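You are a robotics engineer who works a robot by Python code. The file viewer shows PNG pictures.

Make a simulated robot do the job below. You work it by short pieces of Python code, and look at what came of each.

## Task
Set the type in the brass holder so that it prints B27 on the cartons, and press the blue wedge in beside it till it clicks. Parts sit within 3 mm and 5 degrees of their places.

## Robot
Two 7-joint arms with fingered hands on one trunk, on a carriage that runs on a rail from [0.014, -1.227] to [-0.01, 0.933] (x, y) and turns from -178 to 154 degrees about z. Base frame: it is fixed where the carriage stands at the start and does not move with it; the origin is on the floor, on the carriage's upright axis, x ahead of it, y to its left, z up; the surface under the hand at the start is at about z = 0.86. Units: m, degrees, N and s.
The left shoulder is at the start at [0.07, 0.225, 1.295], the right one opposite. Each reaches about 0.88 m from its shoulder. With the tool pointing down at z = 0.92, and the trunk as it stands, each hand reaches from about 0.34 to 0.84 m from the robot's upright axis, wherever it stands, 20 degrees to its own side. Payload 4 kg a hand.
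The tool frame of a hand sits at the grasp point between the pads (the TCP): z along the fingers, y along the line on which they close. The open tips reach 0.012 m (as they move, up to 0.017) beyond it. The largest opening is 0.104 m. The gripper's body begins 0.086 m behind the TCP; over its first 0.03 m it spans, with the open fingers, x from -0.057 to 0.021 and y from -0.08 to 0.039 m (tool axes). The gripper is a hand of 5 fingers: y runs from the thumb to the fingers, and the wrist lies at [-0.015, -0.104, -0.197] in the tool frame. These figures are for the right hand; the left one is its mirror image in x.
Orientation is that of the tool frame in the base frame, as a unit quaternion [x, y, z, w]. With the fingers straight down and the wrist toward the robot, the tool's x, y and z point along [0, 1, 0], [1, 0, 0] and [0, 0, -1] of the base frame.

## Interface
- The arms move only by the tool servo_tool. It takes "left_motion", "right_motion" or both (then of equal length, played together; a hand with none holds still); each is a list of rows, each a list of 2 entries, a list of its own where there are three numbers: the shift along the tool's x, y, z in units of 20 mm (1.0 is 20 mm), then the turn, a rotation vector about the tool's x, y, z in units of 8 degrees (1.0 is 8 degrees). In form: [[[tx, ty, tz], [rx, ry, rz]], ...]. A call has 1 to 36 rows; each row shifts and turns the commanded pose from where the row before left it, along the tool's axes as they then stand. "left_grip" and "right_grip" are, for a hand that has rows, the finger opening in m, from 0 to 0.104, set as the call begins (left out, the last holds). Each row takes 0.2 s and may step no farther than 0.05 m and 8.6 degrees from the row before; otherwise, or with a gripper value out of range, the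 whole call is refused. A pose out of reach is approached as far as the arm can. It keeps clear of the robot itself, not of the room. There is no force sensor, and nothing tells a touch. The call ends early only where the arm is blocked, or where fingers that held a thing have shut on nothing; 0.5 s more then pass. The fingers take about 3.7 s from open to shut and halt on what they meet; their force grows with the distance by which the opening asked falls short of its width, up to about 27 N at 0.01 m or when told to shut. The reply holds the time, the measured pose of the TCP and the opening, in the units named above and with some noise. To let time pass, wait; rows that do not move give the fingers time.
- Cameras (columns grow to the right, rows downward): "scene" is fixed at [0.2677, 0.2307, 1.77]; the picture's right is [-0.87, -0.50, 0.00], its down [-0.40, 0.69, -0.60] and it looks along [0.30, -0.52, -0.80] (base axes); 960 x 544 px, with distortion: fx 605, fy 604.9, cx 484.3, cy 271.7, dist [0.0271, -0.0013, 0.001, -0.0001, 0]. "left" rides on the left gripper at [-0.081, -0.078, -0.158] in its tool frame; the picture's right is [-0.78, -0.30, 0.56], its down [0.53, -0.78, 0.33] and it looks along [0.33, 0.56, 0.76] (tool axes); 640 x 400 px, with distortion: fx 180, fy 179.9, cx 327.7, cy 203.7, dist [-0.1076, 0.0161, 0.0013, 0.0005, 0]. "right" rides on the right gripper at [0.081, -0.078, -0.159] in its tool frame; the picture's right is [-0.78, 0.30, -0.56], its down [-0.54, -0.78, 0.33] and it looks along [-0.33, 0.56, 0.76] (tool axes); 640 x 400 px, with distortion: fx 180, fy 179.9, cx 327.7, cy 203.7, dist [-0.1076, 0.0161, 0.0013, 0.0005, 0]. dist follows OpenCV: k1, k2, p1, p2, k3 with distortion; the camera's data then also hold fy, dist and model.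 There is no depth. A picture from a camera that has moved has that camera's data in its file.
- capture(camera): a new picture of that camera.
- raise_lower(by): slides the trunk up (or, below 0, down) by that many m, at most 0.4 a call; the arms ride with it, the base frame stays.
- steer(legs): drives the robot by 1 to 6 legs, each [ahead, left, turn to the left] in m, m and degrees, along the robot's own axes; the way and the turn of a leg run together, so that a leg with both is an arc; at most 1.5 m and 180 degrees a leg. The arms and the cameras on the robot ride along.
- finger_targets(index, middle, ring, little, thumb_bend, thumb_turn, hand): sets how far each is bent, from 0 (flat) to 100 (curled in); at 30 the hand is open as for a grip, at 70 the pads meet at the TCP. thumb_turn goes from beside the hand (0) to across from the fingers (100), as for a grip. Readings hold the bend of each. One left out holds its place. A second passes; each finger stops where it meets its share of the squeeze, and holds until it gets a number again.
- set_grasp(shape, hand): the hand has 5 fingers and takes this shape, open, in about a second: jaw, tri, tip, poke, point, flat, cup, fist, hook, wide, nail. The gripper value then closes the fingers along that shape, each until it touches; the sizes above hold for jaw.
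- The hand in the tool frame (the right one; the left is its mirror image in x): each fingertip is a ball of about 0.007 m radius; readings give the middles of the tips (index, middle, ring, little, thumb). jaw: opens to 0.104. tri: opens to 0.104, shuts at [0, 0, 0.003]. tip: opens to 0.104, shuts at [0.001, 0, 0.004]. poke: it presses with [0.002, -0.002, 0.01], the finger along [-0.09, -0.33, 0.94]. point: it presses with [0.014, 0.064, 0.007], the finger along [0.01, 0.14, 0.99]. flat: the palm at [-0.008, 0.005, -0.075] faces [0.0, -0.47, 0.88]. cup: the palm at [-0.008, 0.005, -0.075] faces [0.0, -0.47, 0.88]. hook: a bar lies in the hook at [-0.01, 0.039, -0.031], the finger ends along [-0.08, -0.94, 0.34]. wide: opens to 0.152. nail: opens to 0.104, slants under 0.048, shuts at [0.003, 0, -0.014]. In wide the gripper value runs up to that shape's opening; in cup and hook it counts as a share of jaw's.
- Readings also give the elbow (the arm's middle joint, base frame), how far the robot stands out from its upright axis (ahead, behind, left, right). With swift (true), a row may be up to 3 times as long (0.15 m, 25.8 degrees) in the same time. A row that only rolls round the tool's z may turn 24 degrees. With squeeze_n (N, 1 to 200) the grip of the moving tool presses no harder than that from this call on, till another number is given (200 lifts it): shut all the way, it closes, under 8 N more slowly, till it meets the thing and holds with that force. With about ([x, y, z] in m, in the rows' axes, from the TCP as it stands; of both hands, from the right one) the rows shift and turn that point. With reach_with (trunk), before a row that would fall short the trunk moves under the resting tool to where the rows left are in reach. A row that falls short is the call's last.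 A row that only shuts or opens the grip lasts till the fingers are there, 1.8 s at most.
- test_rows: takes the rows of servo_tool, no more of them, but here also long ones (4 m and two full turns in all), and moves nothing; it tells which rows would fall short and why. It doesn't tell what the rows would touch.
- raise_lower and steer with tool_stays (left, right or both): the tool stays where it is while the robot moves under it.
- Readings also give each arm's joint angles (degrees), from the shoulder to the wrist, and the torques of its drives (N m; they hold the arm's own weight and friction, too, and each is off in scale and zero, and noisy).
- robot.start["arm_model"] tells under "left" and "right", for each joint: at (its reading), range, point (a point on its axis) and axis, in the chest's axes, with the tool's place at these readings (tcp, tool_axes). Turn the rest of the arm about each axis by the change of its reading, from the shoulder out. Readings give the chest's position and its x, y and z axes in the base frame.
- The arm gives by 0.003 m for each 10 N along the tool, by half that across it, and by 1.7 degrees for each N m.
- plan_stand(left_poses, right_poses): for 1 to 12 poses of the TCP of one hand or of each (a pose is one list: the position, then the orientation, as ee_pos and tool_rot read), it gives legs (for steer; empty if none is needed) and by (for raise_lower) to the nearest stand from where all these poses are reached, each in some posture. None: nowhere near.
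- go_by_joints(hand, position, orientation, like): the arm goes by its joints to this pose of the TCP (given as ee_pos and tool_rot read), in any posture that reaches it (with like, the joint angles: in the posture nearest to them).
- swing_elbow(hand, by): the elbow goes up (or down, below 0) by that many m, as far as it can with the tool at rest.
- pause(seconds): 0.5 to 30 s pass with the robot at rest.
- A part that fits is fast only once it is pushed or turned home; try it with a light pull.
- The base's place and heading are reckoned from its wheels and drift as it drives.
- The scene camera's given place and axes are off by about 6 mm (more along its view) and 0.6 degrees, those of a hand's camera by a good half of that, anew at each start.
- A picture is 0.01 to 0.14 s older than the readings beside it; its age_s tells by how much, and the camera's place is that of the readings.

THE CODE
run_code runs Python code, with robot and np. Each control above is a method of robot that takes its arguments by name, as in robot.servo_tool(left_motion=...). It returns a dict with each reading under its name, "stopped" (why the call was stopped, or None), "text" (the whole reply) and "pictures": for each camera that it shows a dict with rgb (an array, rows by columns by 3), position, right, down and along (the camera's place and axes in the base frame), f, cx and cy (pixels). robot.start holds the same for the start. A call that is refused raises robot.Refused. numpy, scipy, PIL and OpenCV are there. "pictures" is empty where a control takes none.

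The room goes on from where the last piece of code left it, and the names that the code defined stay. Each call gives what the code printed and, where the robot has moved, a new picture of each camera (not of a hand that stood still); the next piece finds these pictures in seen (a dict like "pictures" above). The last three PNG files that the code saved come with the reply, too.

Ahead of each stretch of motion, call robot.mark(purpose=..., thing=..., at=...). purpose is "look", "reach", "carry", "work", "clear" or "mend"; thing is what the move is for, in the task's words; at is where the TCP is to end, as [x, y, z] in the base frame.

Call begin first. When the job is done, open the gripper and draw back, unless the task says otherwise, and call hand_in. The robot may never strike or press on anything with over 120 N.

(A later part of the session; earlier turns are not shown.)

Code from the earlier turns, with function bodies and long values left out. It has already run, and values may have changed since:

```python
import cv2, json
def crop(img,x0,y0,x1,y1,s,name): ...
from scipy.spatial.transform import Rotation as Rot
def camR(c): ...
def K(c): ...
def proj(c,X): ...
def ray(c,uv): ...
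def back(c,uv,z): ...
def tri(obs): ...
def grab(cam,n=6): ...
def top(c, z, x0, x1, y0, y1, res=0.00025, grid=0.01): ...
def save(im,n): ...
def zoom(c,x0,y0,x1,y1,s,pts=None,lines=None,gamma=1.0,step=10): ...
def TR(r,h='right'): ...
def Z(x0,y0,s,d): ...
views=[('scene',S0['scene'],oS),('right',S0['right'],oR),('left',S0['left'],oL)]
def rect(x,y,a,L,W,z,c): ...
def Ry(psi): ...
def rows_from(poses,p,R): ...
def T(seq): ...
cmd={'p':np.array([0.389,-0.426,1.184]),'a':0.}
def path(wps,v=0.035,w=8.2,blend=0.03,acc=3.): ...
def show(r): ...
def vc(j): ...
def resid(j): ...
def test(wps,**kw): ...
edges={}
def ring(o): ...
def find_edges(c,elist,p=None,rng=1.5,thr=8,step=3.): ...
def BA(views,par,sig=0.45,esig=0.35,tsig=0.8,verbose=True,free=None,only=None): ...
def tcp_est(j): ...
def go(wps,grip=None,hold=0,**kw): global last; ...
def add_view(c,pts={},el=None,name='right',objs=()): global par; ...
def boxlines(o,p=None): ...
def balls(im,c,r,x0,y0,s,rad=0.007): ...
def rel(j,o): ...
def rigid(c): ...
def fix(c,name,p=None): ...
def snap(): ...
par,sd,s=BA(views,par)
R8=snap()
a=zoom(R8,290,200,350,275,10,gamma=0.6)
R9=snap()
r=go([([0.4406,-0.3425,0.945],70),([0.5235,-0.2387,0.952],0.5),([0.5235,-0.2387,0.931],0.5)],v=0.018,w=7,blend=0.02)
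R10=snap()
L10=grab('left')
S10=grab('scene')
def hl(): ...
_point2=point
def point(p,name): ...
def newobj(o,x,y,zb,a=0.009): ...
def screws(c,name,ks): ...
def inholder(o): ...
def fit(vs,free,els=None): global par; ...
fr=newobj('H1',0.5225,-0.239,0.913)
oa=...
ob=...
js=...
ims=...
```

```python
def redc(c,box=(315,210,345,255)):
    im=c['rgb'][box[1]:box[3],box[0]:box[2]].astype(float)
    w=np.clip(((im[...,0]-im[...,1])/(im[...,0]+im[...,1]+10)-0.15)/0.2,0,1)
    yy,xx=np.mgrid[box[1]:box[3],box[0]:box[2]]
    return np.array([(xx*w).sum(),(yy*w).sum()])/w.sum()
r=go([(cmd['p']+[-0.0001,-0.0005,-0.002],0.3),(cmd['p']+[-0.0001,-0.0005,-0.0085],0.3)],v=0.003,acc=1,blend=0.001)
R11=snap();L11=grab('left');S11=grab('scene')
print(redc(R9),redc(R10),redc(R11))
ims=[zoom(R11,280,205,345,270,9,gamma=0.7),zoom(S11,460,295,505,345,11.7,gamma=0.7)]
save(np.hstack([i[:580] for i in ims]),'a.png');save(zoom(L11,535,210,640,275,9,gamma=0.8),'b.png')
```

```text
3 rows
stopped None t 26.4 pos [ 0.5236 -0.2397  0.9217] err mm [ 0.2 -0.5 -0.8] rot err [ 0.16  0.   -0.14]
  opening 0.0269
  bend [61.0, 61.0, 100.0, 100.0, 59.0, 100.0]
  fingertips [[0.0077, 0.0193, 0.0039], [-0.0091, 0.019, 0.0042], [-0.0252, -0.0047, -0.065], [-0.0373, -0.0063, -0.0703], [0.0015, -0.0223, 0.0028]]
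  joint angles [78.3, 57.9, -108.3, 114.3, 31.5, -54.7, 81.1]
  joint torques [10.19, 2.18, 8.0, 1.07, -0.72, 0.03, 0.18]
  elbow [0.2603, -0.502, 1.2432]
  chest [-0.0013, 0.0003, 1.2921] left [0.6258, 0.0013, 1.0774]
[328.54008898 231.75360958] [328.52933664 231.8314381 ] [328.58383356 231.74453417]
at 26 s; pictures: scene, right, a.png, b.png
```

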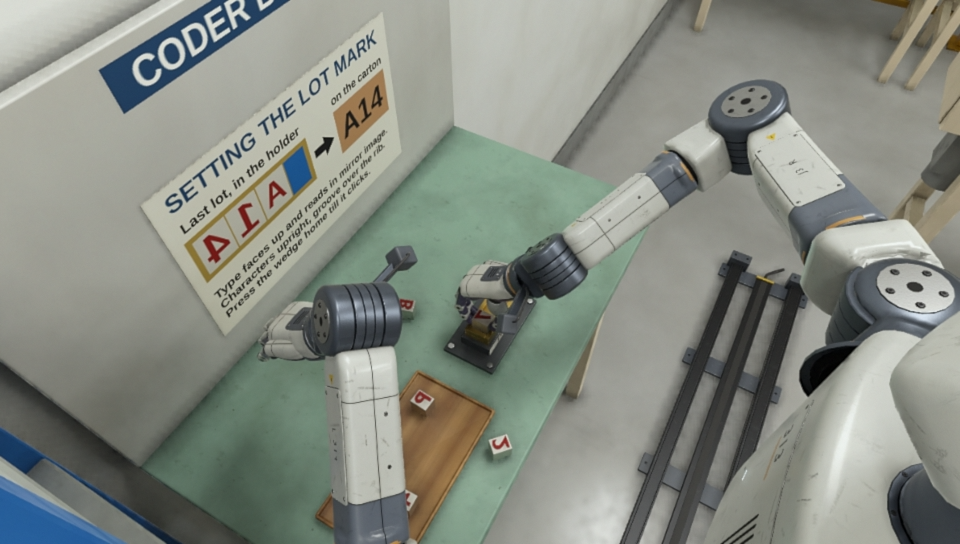

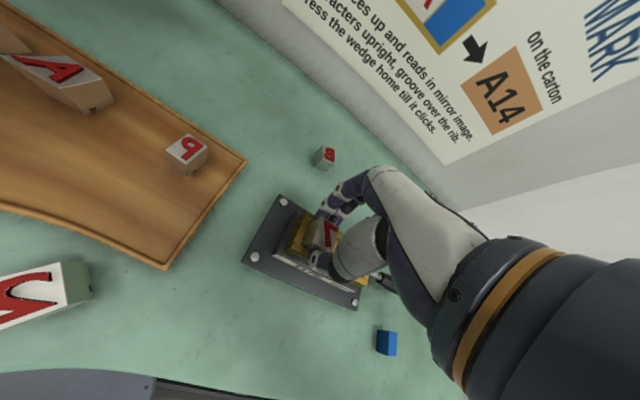

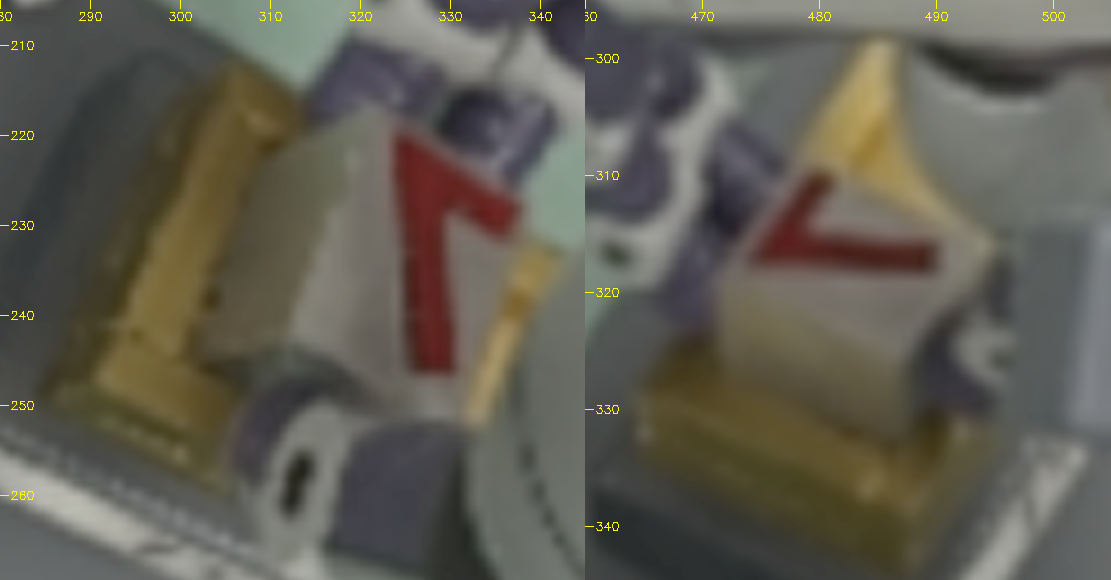

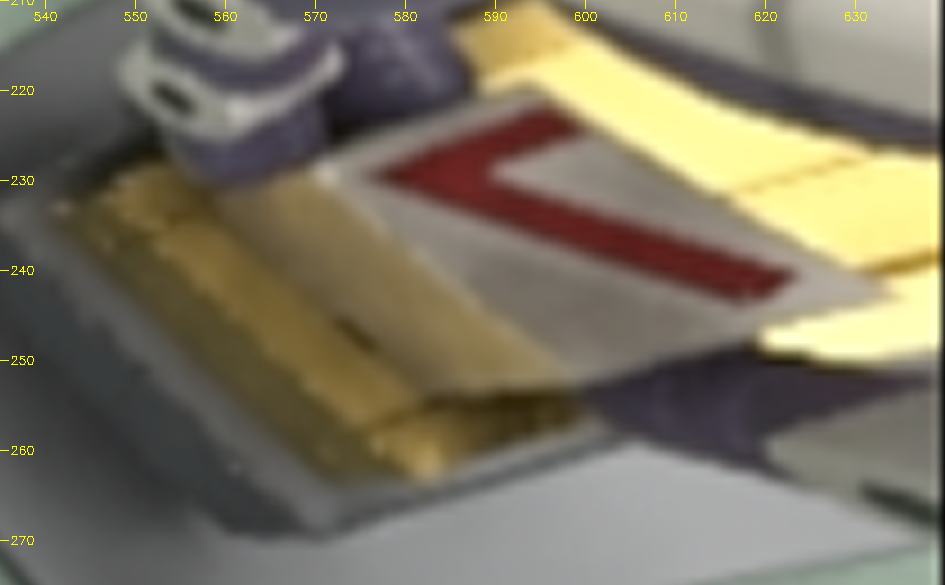

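```python
fr=newobj('H2',0.5225,-0.239,0.905)
oa={**screws(R11,'right',['FL','NL','NR']),**Z(275,195,12,{'H2_FL':(572,263),'H2_NL':(440,585),'H2_FR':(768,392)}),**Z(280,205,9,{'ho_FL':(236,62),'ho_NL':(93,382)})}
ob={**screws(L11,'left',['FL','NL']),**Z(535,210,9,{'H2_FL':(312,171),'H2_FR':(525,82),'H2_NL':(575,388),'H2_NR':(898,296)})}
js=fit([('right',R11,oa),('left',L11,ob)],fr,[ring('H2')[:2]+ring('P')+ring('w'),ring('H2')+ring('P')+ring('2')])
inholder('H2');print(tcp_est(js[0])[0])
r=go([(cmd['p']+[0,0.0007,-0.0018],0.3)],v=0.002,acc=1)
robot.mark(purpose='clear',thing='type 7',at=[0.523,-0.238,0.955])
r=go([],grip=0.042,hold=1)
R12=snap();L12=grab('left');S12=grab('scene')
ims=[zoom(R12,280,205,345,270,9,gamma=0.7),zoom(S12,460,295,505,345,11.7,gamma=0.7)]
save(np.hstack([i[:580] for i in ims]),'a.png');save(zoom(L12,535,210,640,275,9,gamma=0.8),'b.png')
```

```text
rms 0.8945158516276807
H2x 0.5221(0.4); H2y -0.2414(0.5); H2zb 0.9038(0.5); H2a 0.0139(8.1); H2tu -0.0026(14.5); H2tv -0.0045(17.3)
H2 across -0.2 along 30.5 (left face 3.2 from left wall, right face 64.2 from right wall) bottom over floor 5.8 over rim -5.1 yaw 0.3 tilt -0.1 -0.3
[ 0.52362908 -0.24042585  0.92129445]
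1 rows
stopped None t 26.8 pos [ 0.5254 -0.2389  0.9216] err mm [ 2.  -0.4  0.9] rot err [ 0.08 -0.08  0.02]
  opening 0.027
  bend [61.0, 61.0, 100.0, 100.0, 59.0, 100.0]
  fingertips [[0.0081, 0.0186, 0.004], [-0.0094, 0.0182, 0.0041], [-0.0252, -0.0047, -0.065], [-0.0373, -0.0063, -0.0703], [0.0015, -0.0223, 0.0028]]
  joint angles [78.2, 57.7, -108.2, 114.2, 31.3, -54.8, 81.3]
  joint torques [9.61, 1.92, 7.15, 1.39, -0.45, -0.01, 0.1]
  elbow [0.2632, -0.4993, 1.2466]
  chest [-0.0018, 0.0004, 1.2922] left [0.6255, 0.0013, 1.0776]
1 rows
stopped None t 28.2 pos [ 0.5244 -0.2376  0.9204] err mm [ 1.   0.9 -0.3] rot err [ 0.08 -0.08  0.02]
  opening 0.0439
  bend [54.0, 53.0, 96.0, 98.0, 53.0, 100.0]
  fingertips [[0.008, 0.0282, 0.0037], [-0.0085, 0.0291, 0.0027], [-0.0249, -0.0073, -0.0582], [-0.0361, -0.007, -0.0637], [0.0, -0.029, 0.0028]]
  joint angles [78.0, 57.6, -108.2, 114.2, 31.2, -54.8, 81.4]
  joint torques [10.8, 2.51, 7.54, 1.53, -0.6, 0.02, 0.12]
  elbow [0.2628, -0.5039, 1.2465]
  chest [-0.0015, 0.0004, 1.2921] left [0.6257, 0.0014, 1.0775]
at 28 s; pictures: scene, right, a.png, b.png
```

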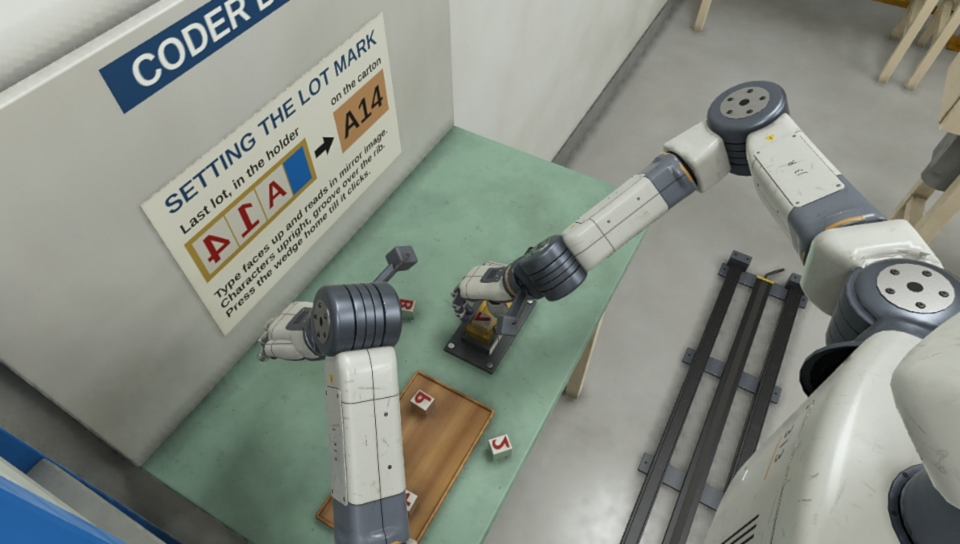

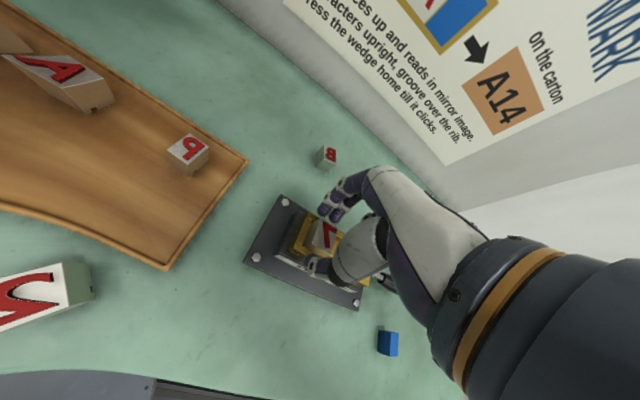

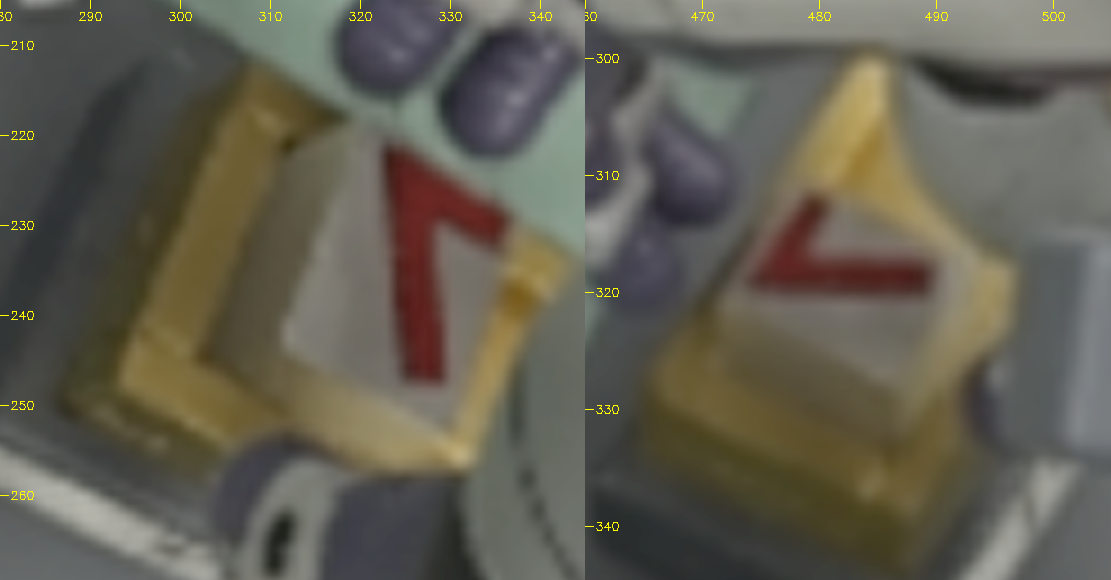

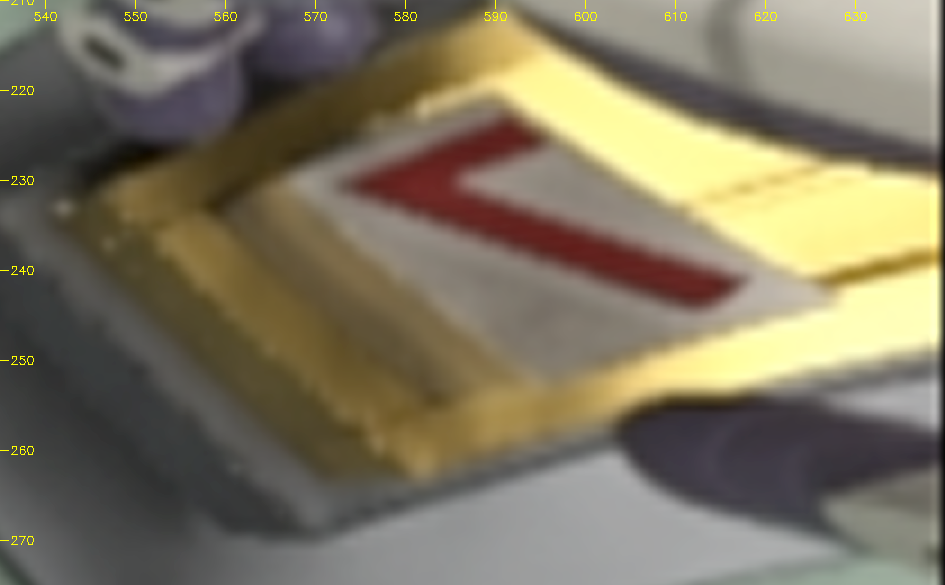

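```python
fr=newobj('H3',0.5225,-0.239,0.899)
oa={**screws(R12,'right',['FL','NL','NR']),**Z(280,205,9,{'ho_FL':(256,56),'ho_NL':(115,381),'H3_FL':(366,120),'H3_NL':(280,352),'H3_NR':(452,441),'H3_FR':(521,218)})}
ob={**screws(L12,'left',['FL','NL']),**Z(535,210,9,{'H3_FL':(279,176),'H3_FR':(490,91),'H3_NL':(541,386),'H3_NR':(842,296)})}
js=fit([('right',R12,oa),('left',L12,ob)],fr,[ring('H3')+ring('P')+ring('w'),ring('H3')+ring('P')+ring('2')])
inholder('H3');print(tcp_est(js[0])[0])
if par['H3zb']-par['hf']<0.0015:
    a2=float(np.degrees(par['2a']));p2=[par['2x'],par['2y']]
    robot.mark(purpose='reach',thing='type 2',at=p2+[0.880])
    r=go([(cmd['p']+[0,0,0.04],0.3),(p2+[0.945],a2),(p2+[0.905],a2)],v=0.03,blend=0.02)
    R13=snap();c=fix(R13,'right')
    save(balls(zoom(c,280,190,360,280,10,lines=boxlines('2'),gamma=0.6),c,last,280,190,10),'a.png')
```

```text
rms 0.7549393629757486
H3x 0.5214(0.4); H3y -0.2407(0.5); H3zb 0.8998(0.5); H3a 0.0013(6.9); H3tu -0.0242(11.3); H3tv 0.0306(13.4)
H3 across -0.9 along 31.2 (left face 2.5 from left wall, right face 64.8 from right wall) bottom over floor 1.9 over rim -9.0 yaw -0.4 tilt -1.4 1.8
[ 0.52344261 -0.23877528  0.91982621]
at 28 s; pictures: none, as the robot has not moved
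```

```python
a2=float(np.degrees(par['2a']));p2=[float(par['2x']),float(par['2y'])]
robot.mark(purpose='reach',thing='type 2',at=p2+[0.880])
r=go([(cmd['p']+[0,0,0.045],0.3),(p2+[0.945],a2),(p2+[0.905],a2)],v=0.03,blend=0.02)
R13=snap();c=fix(R13,'right');S13=grab('scene');L13=grab('left')
save(balls(zoom(c,280,190,360,280,10,lines=boxlines('2'),gamma=0.6),c,last,280,190,10),'a.png')
save(zoom(S13,455,278,525,352,13,gamma=0.9),'b.png')
```

```text
12 rows
stopped None t 31.1 pos [ 0.4019 -0.0803  0.9034] err mm [ 1.4  1.1 -1.6] rot err [-0.15 -0.07  0.02]
  opening 0.0436
  bend [54.0, 54.0, 95.0, 96.0, 54.0, 100.0]
  fingertips [[0.008, 0.0282, 0.0037], [-0.0085, 0.0291, 0.0027], [-0.0252, -0.0068, -0.0551], [-0.0363, -0.0072, -0.0621], [0.0, -0.029, 0.0028]]
  joint angles [76.1, 46.8, -114.5, 125.1, 27.6, -42.9, 57.1]
  joint torques [9.75, 2.49, 7.01, 3.0, -0.52, 0.31, 0.19]
  elbow [0.3043, -0.4634, 1.2276]
  chest [-0.0014, 0.0006, 1.2925] left [0.6257, 0.0015, 1.0774]
at 31 s; pictures: scene, right, a.png, b.png
```

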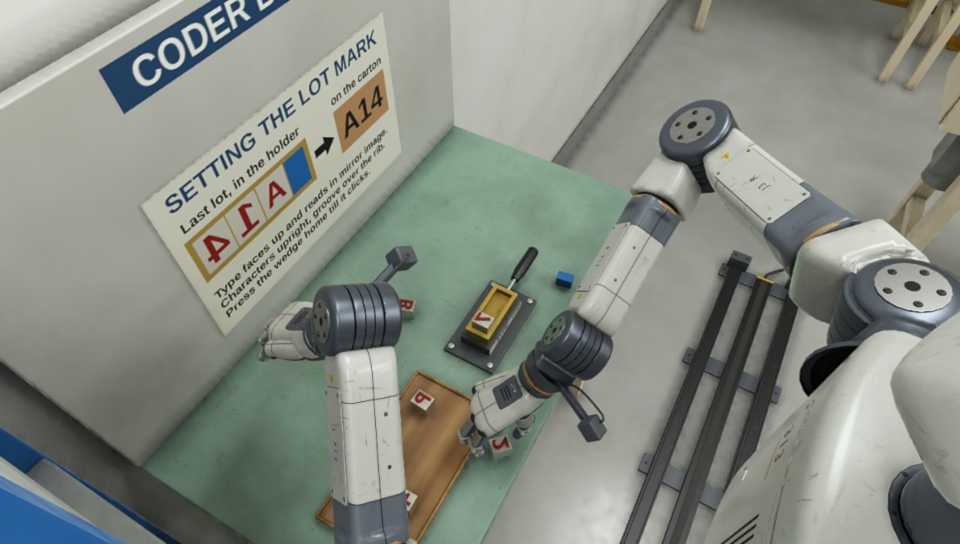

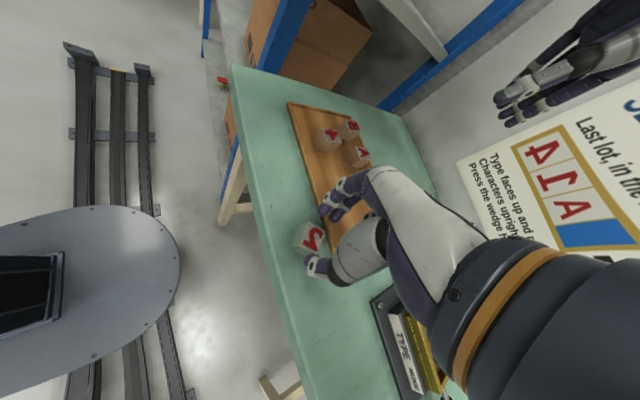

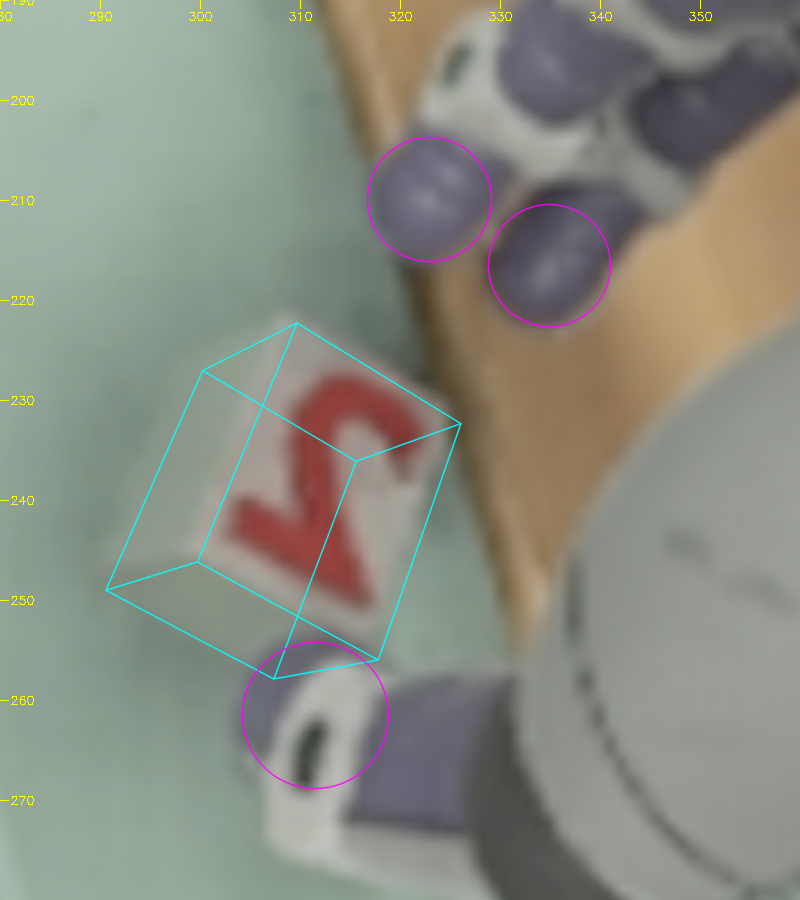

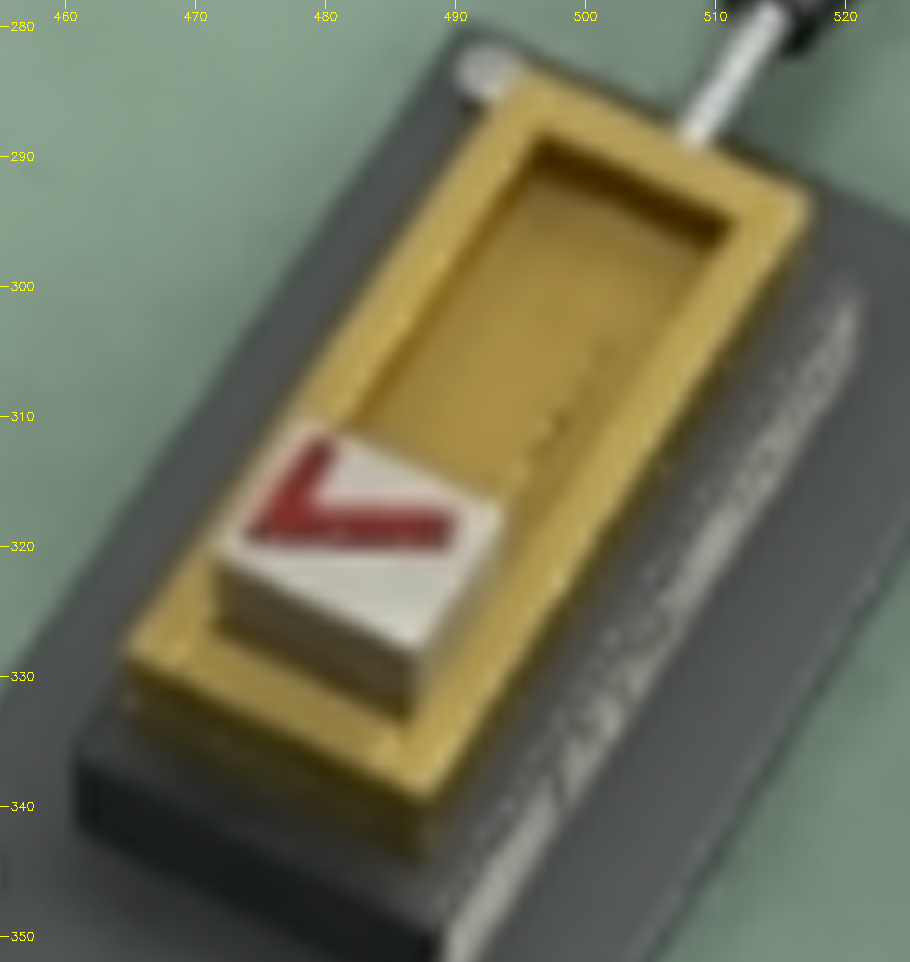

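```python
j=add_view(R13,Z(280,190,10,{'2_FL':(285,314),'2_FR':(452,408),'2_NL':(190,549),'2_NR':(369,642)}),ring('2'))
rel(j,'2');print(tcp_est(j)[0],cmd['p'])
c=fix(R13,'right');q,R=TR(last)
for dz in (0.0165,0.0185):
    X=back(c,[views[j][2]['2_'+k] for k in ['FL','FR','NR','NL']],q[2]-dz);Y=(X-q)@R*1e3
    print(dz,Y.mean(0).round(1),Y[:,:2].round(1).tolist())
print('tray corner',back(vc(5),[85+762/6,200+580/6],0.871))
save(np.hstack([zoom(vc(j),285,210,335,265,12,gamma=0.6),zoom(vc(j),285,210,335,265,12,lines=boxlines('2'),gamma=0.6)]),'a.png')
```

```text
rms 0.9911196799089673

view 16 tcp est-read mm [ 1.  -1.9 -0.2]
2 top centre [ 0.4005 -0.0814  0.8867] in tool mm [ 2.3 -1.  16.5]
[ 0.40291337 -0.08216185  0.90324222] [ 0.40054654 -0.08139284  0.905     ]
0.0165 [ 2.  -0.9 16.5] [[13.8, 13.2], [-9.7, 14.1], [-9.7, -15.3], [13.4, -15.7]]
0.0185 [ 1.1 -0.1 18.5] [[13.1, 14.2], [-10.7, 15.1], [-10.6, -14.6], [12.7, -15.1]]
tray corner [[ 0.43893335 -0.13267609  0.871     ]]
at 31 s; pictures: a.png
```

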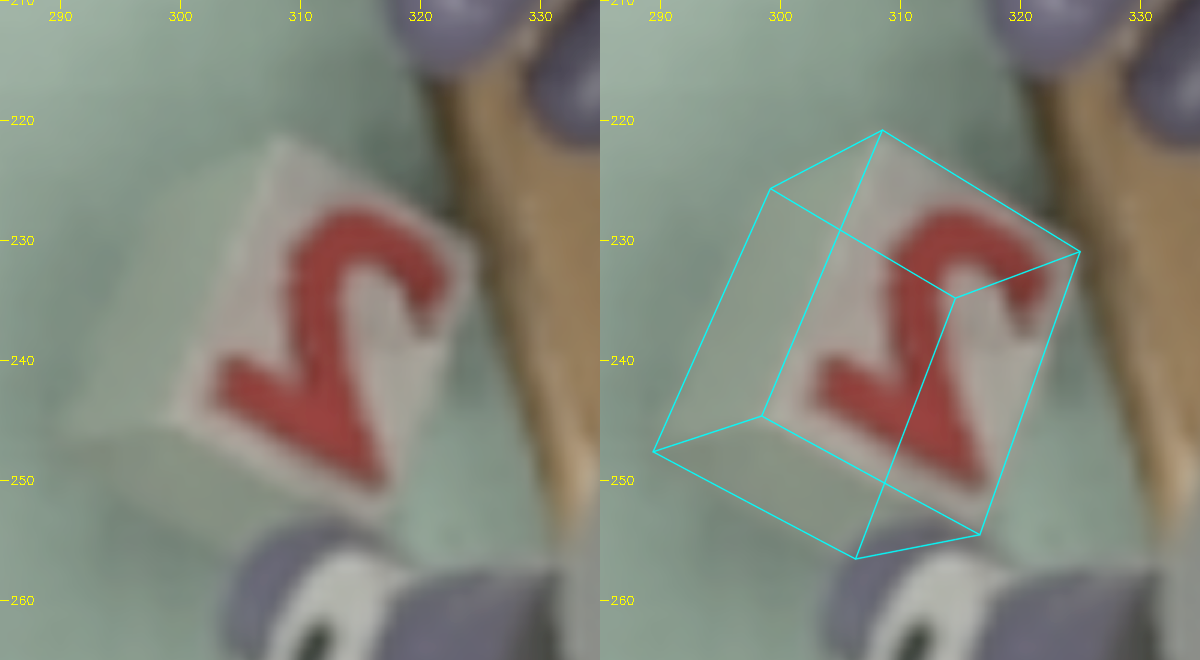

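```python
tg=cmd['p']+cmd['R']@[0.0018,0.0002,0];
r=go([([tg[0],tg[1],0.898],a2),([tg[0],tg[1],0.8808],a2)],v=0.012,blend=0.004)
R14=snap();c=fix(R14,'right')
def ghost(c,d,o='G'):
    q,R=TR(c['r']);X=q+R@np.array(d);H=par['wH'] if o[0]=='W' else par['tH']
    p=dict(par);p.update({o+'x':X[0],o+'y':X[1],o+'zb':X[2]-H,o+'a':np.arctan2(R[1,1],R[0,1]),o+'tu':0,o+'tv':0});return boxlines(o,p)
save(np.hstack([zoom(c,290,200,350,275,10,gamma=0.6),zoom(c,290,200,350,275,10,lines=ghost(c,[-0.0003,-0.0007,-0.0065]),gamma=0.6)]),'a.png')
```

```text
5 rows
stopped None t 32.3 pos [ 0.3996 -0.0807  0.8814] err mm [ 0.3 -0.7  0.6] rot err [-0.15 -0.07  0.02]
  opening 0.0436
  bend [54.0, 54.0, 95.0, 96.0, 54.0, 100.0]
  fingertips [[0.008, 0.0282, 0.0037], [-0.0085, 0.0291, 0.0027], [-0.0252, -0.0068, -0.0551], [-0.0363, -0.0072, -0.0621], [0.0, -0.029, 0.0028]]
  joint angles [72.4, 46.1, -114.2, 122.9, 23.9, -42.1, 58.0]
  joint torques [10.06, 2.51, 6.86, 3.25, -0.53, 0.3, 0.15]
  elbow [0.3037, -0.4572, 1.2113]
  chest [-0.0013, 0.0004, 1.2925] left [0.6259, 0.0014, 1.0773]
at 32 s; pictures: scene, right, a.png
```

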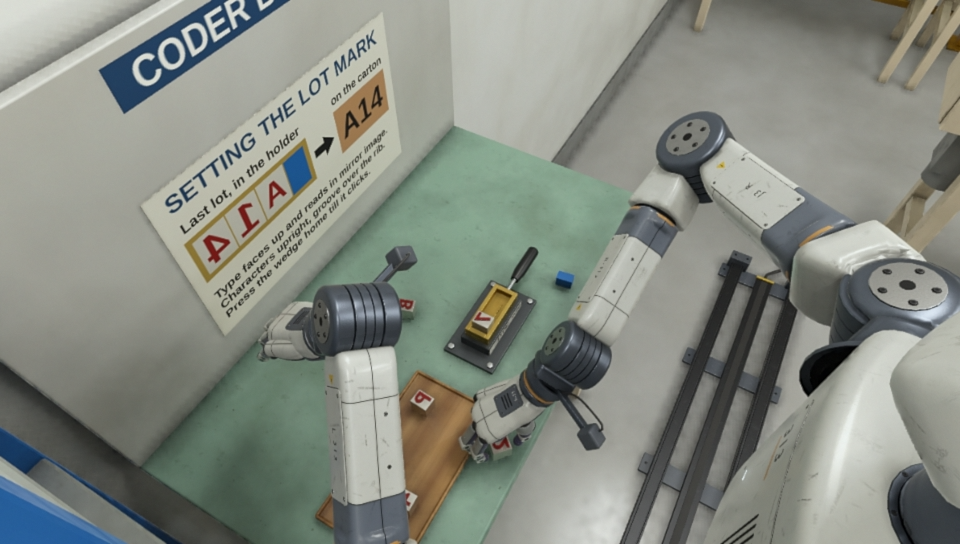

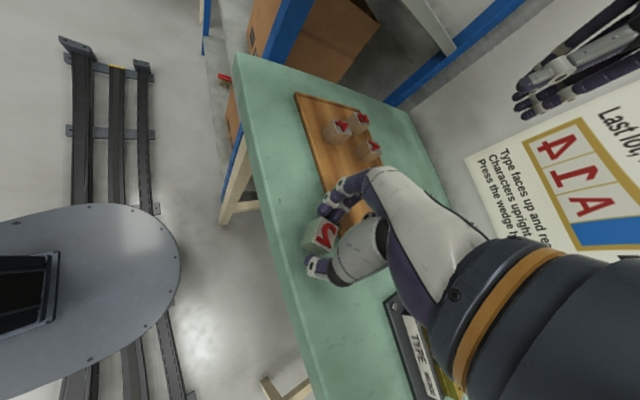

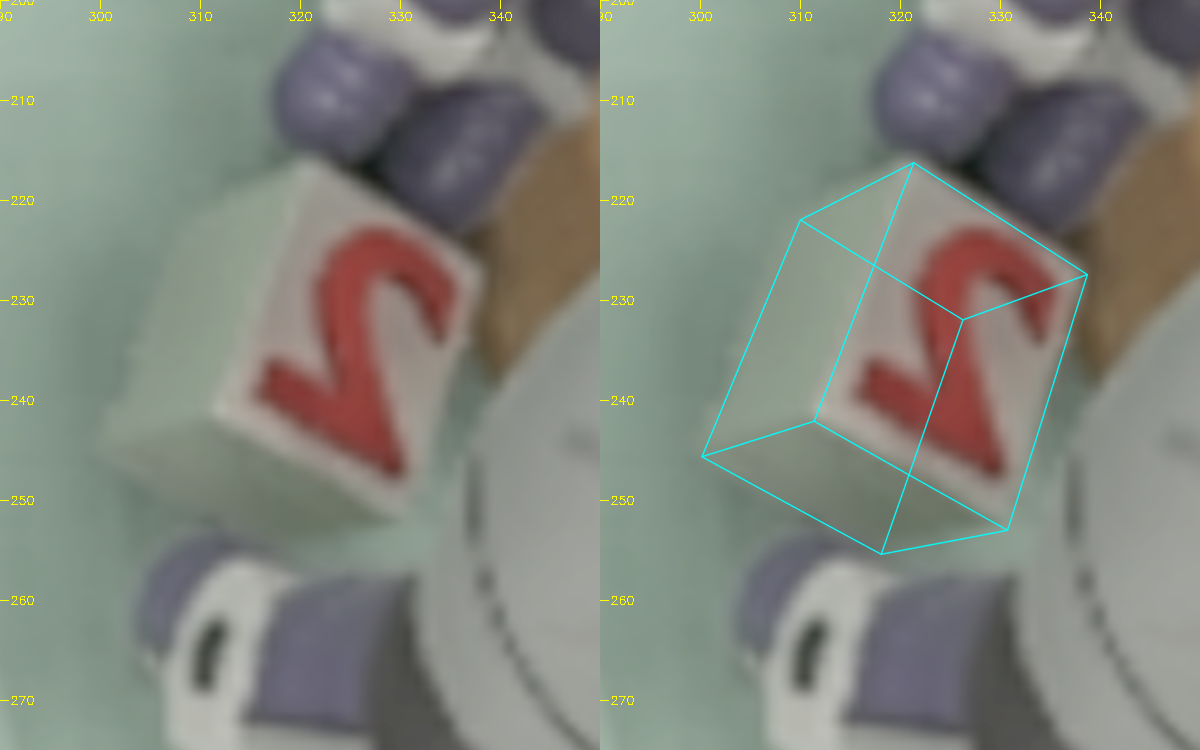

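```python
r=go([],grip=0.0,hold=1,squeeze_n=7)
R15=snap()
_path=path
def path(wps,lift=0,**kw):
    if not lift: return _path(wps,**kw)
    p0=cmd['p'].copy();pre=np.array([np.r_[p0+[0,0,z],cmd['a']] for z in (0.003,0.009)])
    cmd['p']=pre[-1,:3].copy();Q=_path(wps,**kw);cmd['p']=p0
    return np.r_[pre,Q]
if 0.025<r['right_opening']<0.030:
    robot.mark(purpose='carry',thing='type 2',at=[0.5237,-0.2625,0.921])
    r=go([(cmd['p']+[0,0,0.06],a2),([0.48,-0.20,0.965],15),([0.5236,-0.2662,0.963],0.4),([0.5236,-0.2662,0.932],0.4)],lift=1,v=0.022,w=7,blend=0.012)
R16=snap();L16=grab('left');S16=grab('scene')
print(redc(R15),redc(R16))
ims=[zoom(R16,265,195,350,275,9,gamma=0.7),zoom(S16,460,280,510,345,720/65,gamma=0.7)]
save(np.hstack([i[:718] for i in ims]),'a.png');save(zoom(L16,535,195,640,275,8,gamma=0.8),'b.png')
```

```text
1 rows
stopped None t 33.9 pos [ 0.3995 -0.0807  0.881 ] err mm [ 0.2 -0.7  0.2] rot err [-0.08 -0.21  0.02]
  opening 0.027
  bend [60.0, 60.0, 98.0, 99.0, 60.0, 100.0]
  fingertips [[0.0084, 0.0199, 0.0045], [-0.0084, 0.0207, 0.0037], [-0.025, -0.0064, -0.06], [-0.036, -0.0068, -0.0658], [0.0004, -0.0199, 0.0029]]
  joint angles [72.2, 46.1, -114.2, 122.9, 23.8, -42.1, 58.0]
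  joint torques [9.5, 1.98, 6.67, 3.13, -0.41, 0.21, 0.1]
  elbow [0.306, -0.4578, 1.2116]
  chest [-0.0015, 0.0005, 1.2925] left [0.6256, 0.0014, 1.0774]
18 rows
stopped None t 37.9 pos [ 0.5245 -0.2652  0.9308] err mm [ 0.9  1.  -1.2] rot err [-0.16 -0.    0.  ]
  opening 0.0261
  bend [60.0, 60.0, 100.0, 100.0, 60.0, 100.0]
  fingertips [[0.009, 0.0204, 0.0036], [-0.0078, 0.0199, 0.0027], [-0.0247, -0.0043, -0.0641], [-0.0371, -0.0053, -0.0708], [0.0024, -0.0213, 0.0036]]
  joint angles [80.0, 61.8, -108.6, 114.5, 33.7, -52.2, 77.1]
  joint torques [10.28, 1.74, 7.82, 1.65, -0.53, 0.04, 0.14]
  elbow [0.2438, -0.5133, 1.2558]
  chest [-0.0017, 0.0004, 1.292] left [0.6256, 0.0014, 1.0775]
[326.26485909 234.02498482] [325.44474341 234.24463723]
at 38 s; pictures: scene, right, a.png, b.png
```

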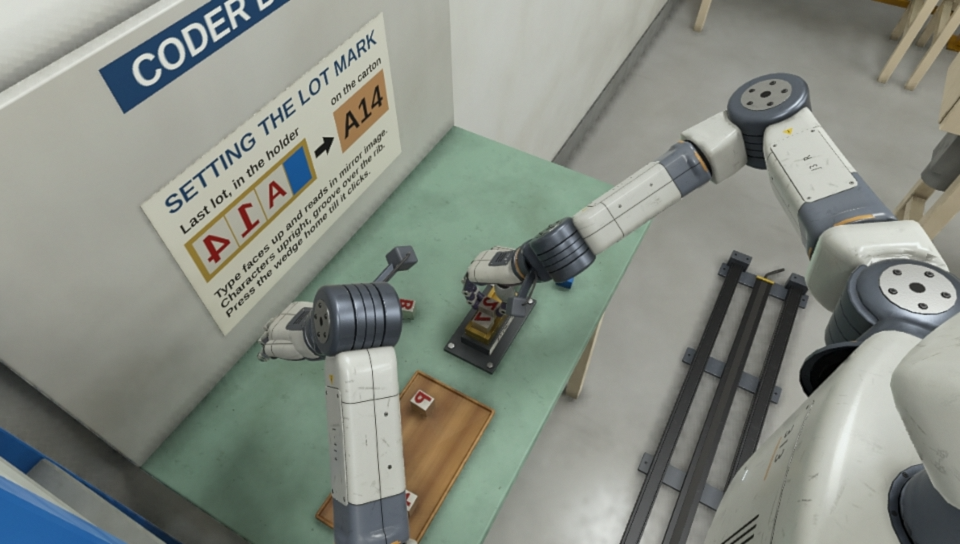

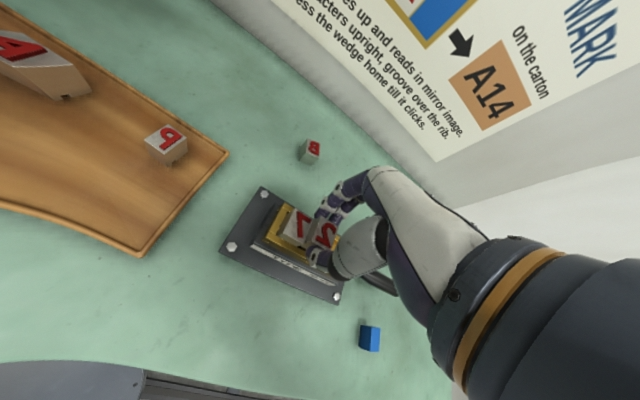

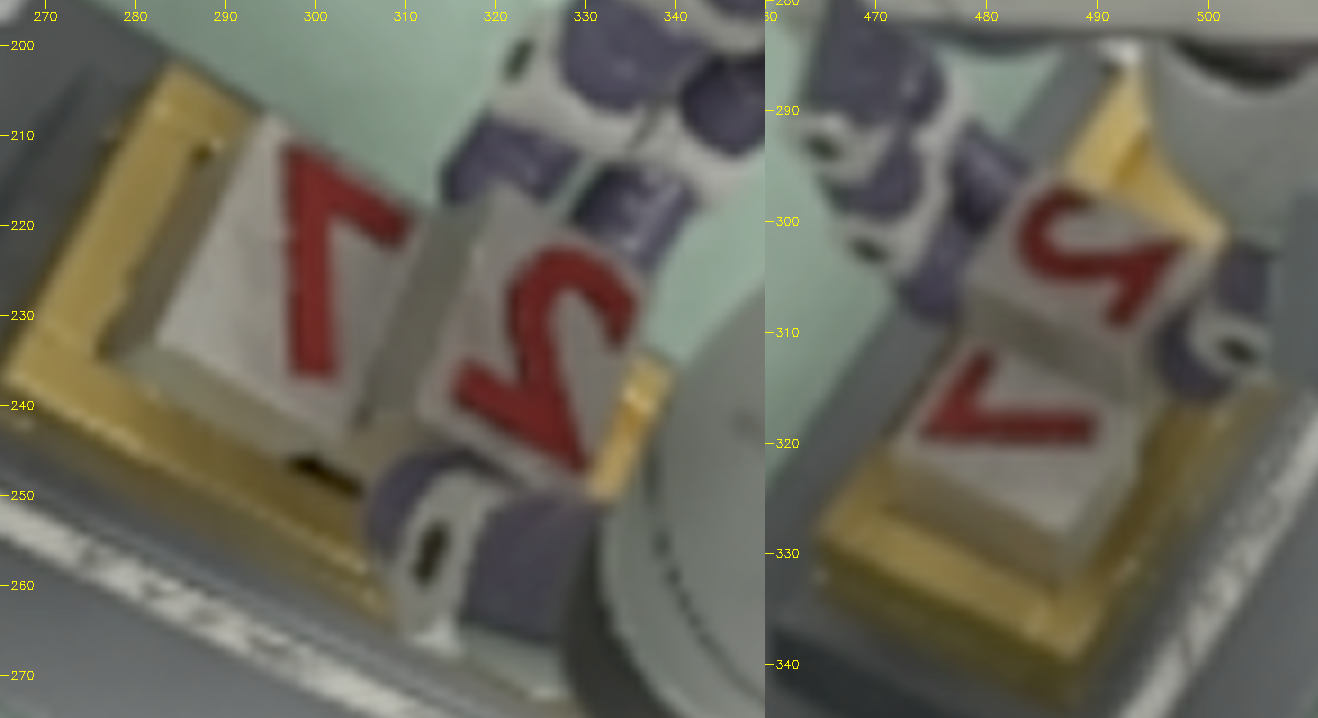

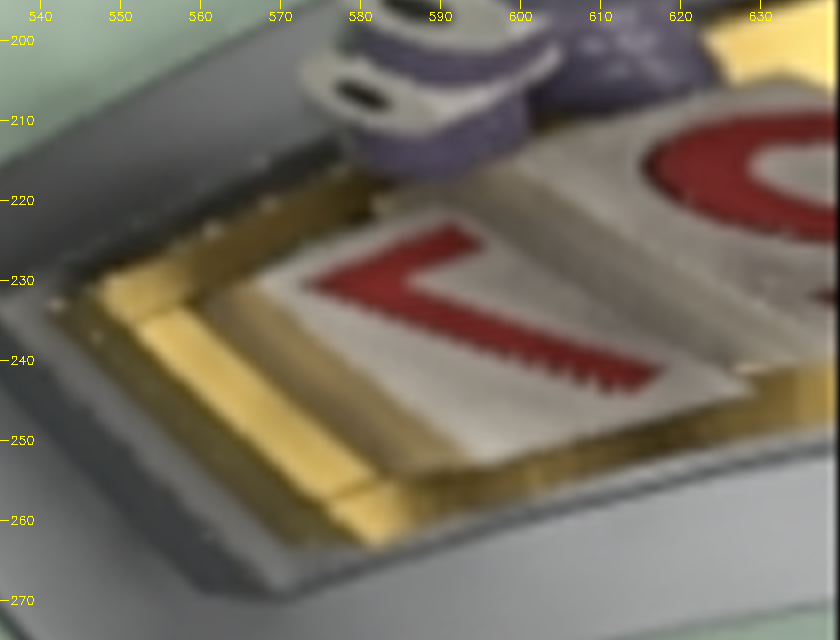

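```python
fr=newobj('H4',0.5225,-0.266,0.913)+newobj('H5',0.522,-0.2407,0.899)
oa={**screws(R16,'right',['FL','NL','NR']),**Z(265,195,9,{'ho_FL':(172,58),'ho_NL':(2,381),'H5_FL':(268,110),'H5_NL':(154,343),'H5_NR':(340,438),'H5_FR':(430,211),'H4_FL':(500,180),'H4_NL':(412,417),'H4_NR':(584,503),'H4_FR':(654,276)})}
ob={**screws(L16,'left',['FL','NL']),**Z(535,195,8,{'H5_FL':(248,277),'H5_FR':(437,201),'H5_NL':(481,463),'H5_NR':(757,388),'H4_FL':(505,148),'H4_NL':(790,368),'H4_FR':(778,70),'ho_FL':(95,287),'ho_NL':(372,547)})}
oc={**screws(S16,'scene',['FL','NL']),**Z(460,280,720/65,{'H4_FL':(968-765,285),'H4_FR':(1046-765,168),'H4_NR':(1222-765,250),'H4_NL':(1143-765,370),'H5_FL':(888-765,450),'H5_NL':(1063-765,535)})}
js=fit([('right',R16,oa),('left',L16,ob),('scene',S16,oc)],fr,[ring('H4')[:2]+[ring('H5')[i] for i in (0,2,3)]+[('ho_FL','ho_NL')]+ring('P')+ring('w'),[ring('H5')[i] for i in (0,2,3)]+[('ho_FL','ho_NL')]+ring('P'),[]])
inholder('H4');inholder('H5');print(tcp_est(js[0])[0]);rel(js[0],'H4')
ims=[zoom(vc(js[0]),265,195,350,275,9,lines=hl()+boxlines('H4')+boxlines('H5'),gamma=0.7),zoom(R15,290,195,350,275,9,gamma=0.6)]
save(np.hstack([i[:718] for i in ims]),'a.png')
```

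```text
rms 1.0831434008496694
H4x 0.5263(0.9); H4y -0.2667(0.9); H4zb 0.9112(0.8); H4a -0.0041(15.3); H4tu -0.0513(29.5); H4tv -0.0690(30.5); H5x 0.5221(0.4); H5y -0.2401(0.5); H5zb 0.9008(0.5); H5a 0.0105(6.8); H5tu -0.0120(16.1); H5tv -0.0095(15.0)
H4 across 3.8 along 5.1 (left face 28.6 from left wall, right face 38.8 from right wall) bottom over floor 13.2 over rim 2.3 yaw -0.7 tilt -2.9 -4.0
H5 across -0.1 along 31.8 (left face 1.9 from left wall, right face 65.4 from right wall) bottom over floor 2.8 over rim -8.1 yaw 0.1 tilt -0.7 -0.5
[ 0.52394258 -0.265589    0.93064258]
H4 top centre [ 0.5247 -0.2655  0.9352] in tool mm [ 0.1  0.7 -4.5]
at 38 s; pictures: a.png
```

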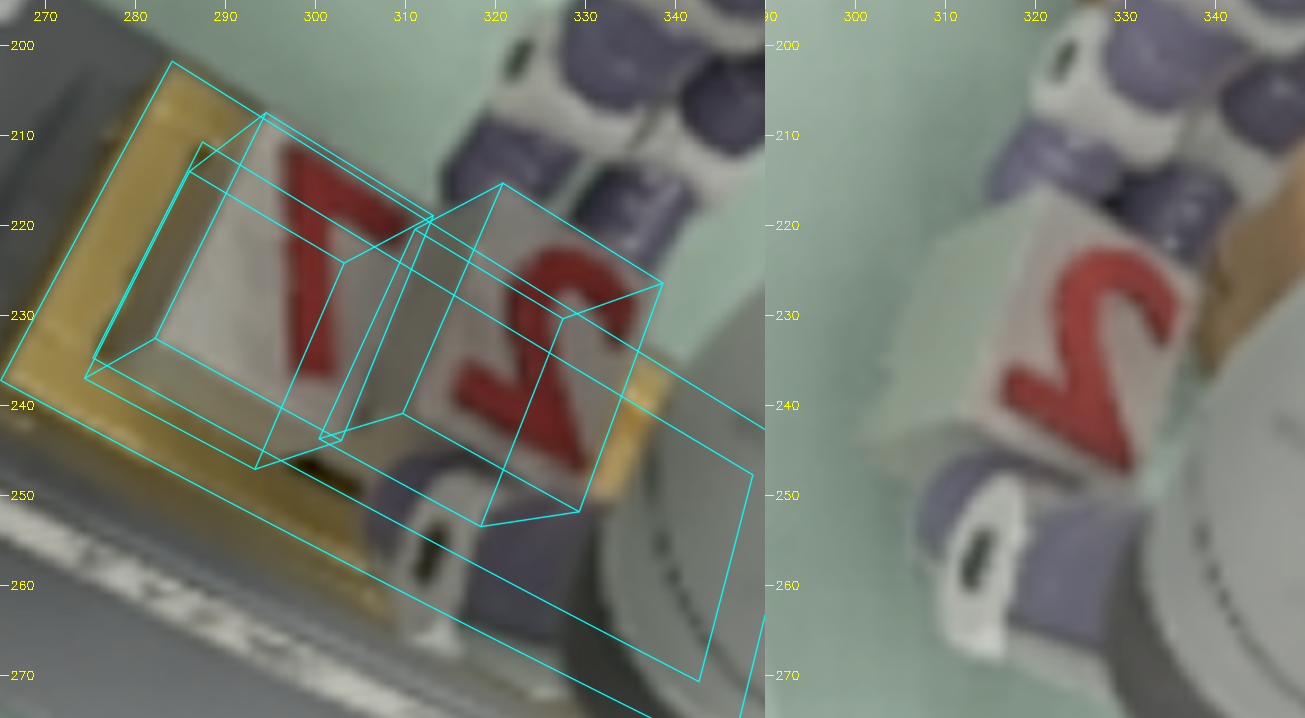

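```python
jr=js[0]
n=np.array([-0.48,0.877])
edges[jr]+= [('H4_NLb','H4_NRb',t,np.array([265+u/9,195+v/9]),n) for t,u,v in [(0.05,315,456),(0.15,335,468),(0.3,357,481)]]
par['H4tu']=0;par['H4tv']=0;par['H5tu']=0;par['H5tv']=0
fr2=['v%d_%d'%(j,i) for j in js for i in range(6)]+[k for k in fr if k[-2:] not in('tu','tv')]
par,sd,s=BA(views,par,free=fr2,only=js);inholder('H4');inholder('H5');rel(jr,'H4')
# table height by plane sweep on its stains
def sweep(ja,jb,x0,x1,y0,y1,zs):
    out=[]
    for z in zs:
        I=[]
        for j in (ja,jb):
            g=top(vc(j),z,x0,x1,y0,y1,res=0.001,grid=0).astype(np.float32).mean(2);g=cv2.GaussianBlur(g,(0,0),1.2)-cv2.GaussianBlur(g,(0,0),4);g=g[6:-6,6:-6];I.append((g-g.mean())/g.std())
        out.append((I[0]*I[1]).mean())
    i=int(np.argmax(out));return round(zs[i],4),round(float(out[i]),2)
zs=np.arange(0.85,0.875,0.0003)
for ja,jb in [(3,5),(4,5),(3,6),(4,6),(2,6),(2,5),(4,jr),(6,jr)]:
    print(ja,jb,sweep(ja,jb,0.575,0.65,-0.33,-0.14,zs),sweep(ja,jb,0.40,0.62,-0.18,-0.138,zs))
print(sweep(6,7,0.365,0.42,-0.33,-0.14,zs),sweep(5,7,0.365,0.43,-0.28,-0.12,zs),sweep(jr,7,0.365,0.42,-0.4,-0.12,zs),sweep(jr,6,0.365,0.46,-0.31,-0.14,zs))
for j in (0,3,4,5):
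    E=find_edges(vc(j),[('hf_FR','hf_NR',0.15,0.75)],rng=1.5);E2=find_edges(vc(j),[('hi_FR','hi_NR',0.15,0.85)],rng=1.5)
    yw=np.mean([back(vc(j),e[3],par['hz'])[0][1] for e in E2]);c=vc(j)
    zz=[c['position'][2]+ray(c,e[3])[0][2]*(yw-c['position'][1])/ray(c,e[3])[0][1] for e in E]
    print(j,'wall y',round(yw,4),'depth',np.round((par['hz']-np.mean(zz))*1e3,1))
```

```text
rms 1.5605529919116454
H4x 0.5238(0.3); H4y -0.2645(0.4); H4zb 0.9131(0.7); H4a -0.0102(9.9); H5x 0.5217(0.2); H5y -0.2396(0.2); H5zb 0.9012(0.5); H5a 0.0073(5.7)
H4 across 1.3 along 7.3 (left face 26.4 from left wall, right face 41.0 from right wall) bottom over floor 15.1 over rim 4.2 yaw -1.1 tilt 0.0 0.0
H5 across -0.5 along 32.2 (left face 1.4 from left wall, right face 65.9 from right wall) bottom over floor 3.2 over rim -7.7 yaw -0.1 tilt 0.0 0.0
H4 top centre [ 0.5238 -0.2645  0.9372] in tool mm [ 1.  -0.2 -6.6]
3 5 (np.float64(0.8569), 0.69) (np.float64(0.8617), 0.77)
4 5 (np.float64(0.8749), 0.22) (np.float64(0.8602), 0.76)
3 6 (np.float64(0.8587), 0.76) (np.float64(0.8596), 0.71)
4 6 (np.float64(0.859), 0.18) (np.float64(0.8584), 0.74)
2 6 (np.float64(0.8587), 0.64) (np.float64(0.8599), 0.46)
2 5 (np.float64(0.8563), 0.66) (np.float64(0.8593), 0.6)
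4 17 (np.float64(0.8749), 0.03) (np.float64(0.8575), 0.67)
6 17 (np.float64(0.85), 0.1) (np.float64(0.8665), 0.76)
(np.float64(0.859), 0.09) (np.float64(0.8593), 0.66) (np.float64(0.8584), 0.13) (np.float64(0.8749), 0.3)
0 wall y -0.3171 depth 10.8
3 wall y -0.3172 depth 11.1
4 wall y -0.3173 depth 11.1
5 wall y -0.3168 depth 10.9
at 38 s; pictures: none, as the robot has not moved
```

```python
r=go([(cmd['p']+[-0.0014,0,0.0],0.9),(cmd['p']+[-0.0014,0.0003,-0.0098],0.9)],v=0.003,acc=2,blend=0.0005)
R17=snap();L17=grab('left');S17=grab('scene')
print(redc(R16),redc(R17))
ims=[zoom(R17,265,195,350,275,9,gamma=0.7),zoom(S17,460,280,510,345,720/65,gamma=0.7)]
save(np.hstack([i[:718] for i in ims]),'a.png');save(zoom(L17,535,195,640,275,8,gamma=0.8),'b.png')
```

```text
5 rows
stopped None t 39.2 pos [ 0.5239 -0.2661  0.9215] err mm [ 1.7 -0.2 -0.7] rot err [ 0.   -0.16 -0.09]
  opening 0.0253
  bend [60.0, 60.0, 100.0, 100.0, 61.0, 100.0]
  fingertips [[0.009, 0.0204, 0.0036], [-0.0084, 0.0205, 0.0041], [-0.0247, -0.0043, -0.0641], [-0.0371, -0.0053, -0.0708], [0.0024, -0.0213, 0.0036]]
  joint angles [78.7, 61.7, -108.7, 113.9, 32.2, -51.1, 77.5]
  joint torques [9.66, 2.6, 7.49, 1.19, -0.5, 0.13, 0.18]
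  elbow [0.2435, -0.5145, 1.2566]
  chest [-0.0015, 0.0004, 1.2919] left [0.6257, 0.0013, 1.0775]
[325.44474341 234.24463723] [325.4452636  234.04493645]
at 39 s; pictures: scene, right, a.png, b.png
```

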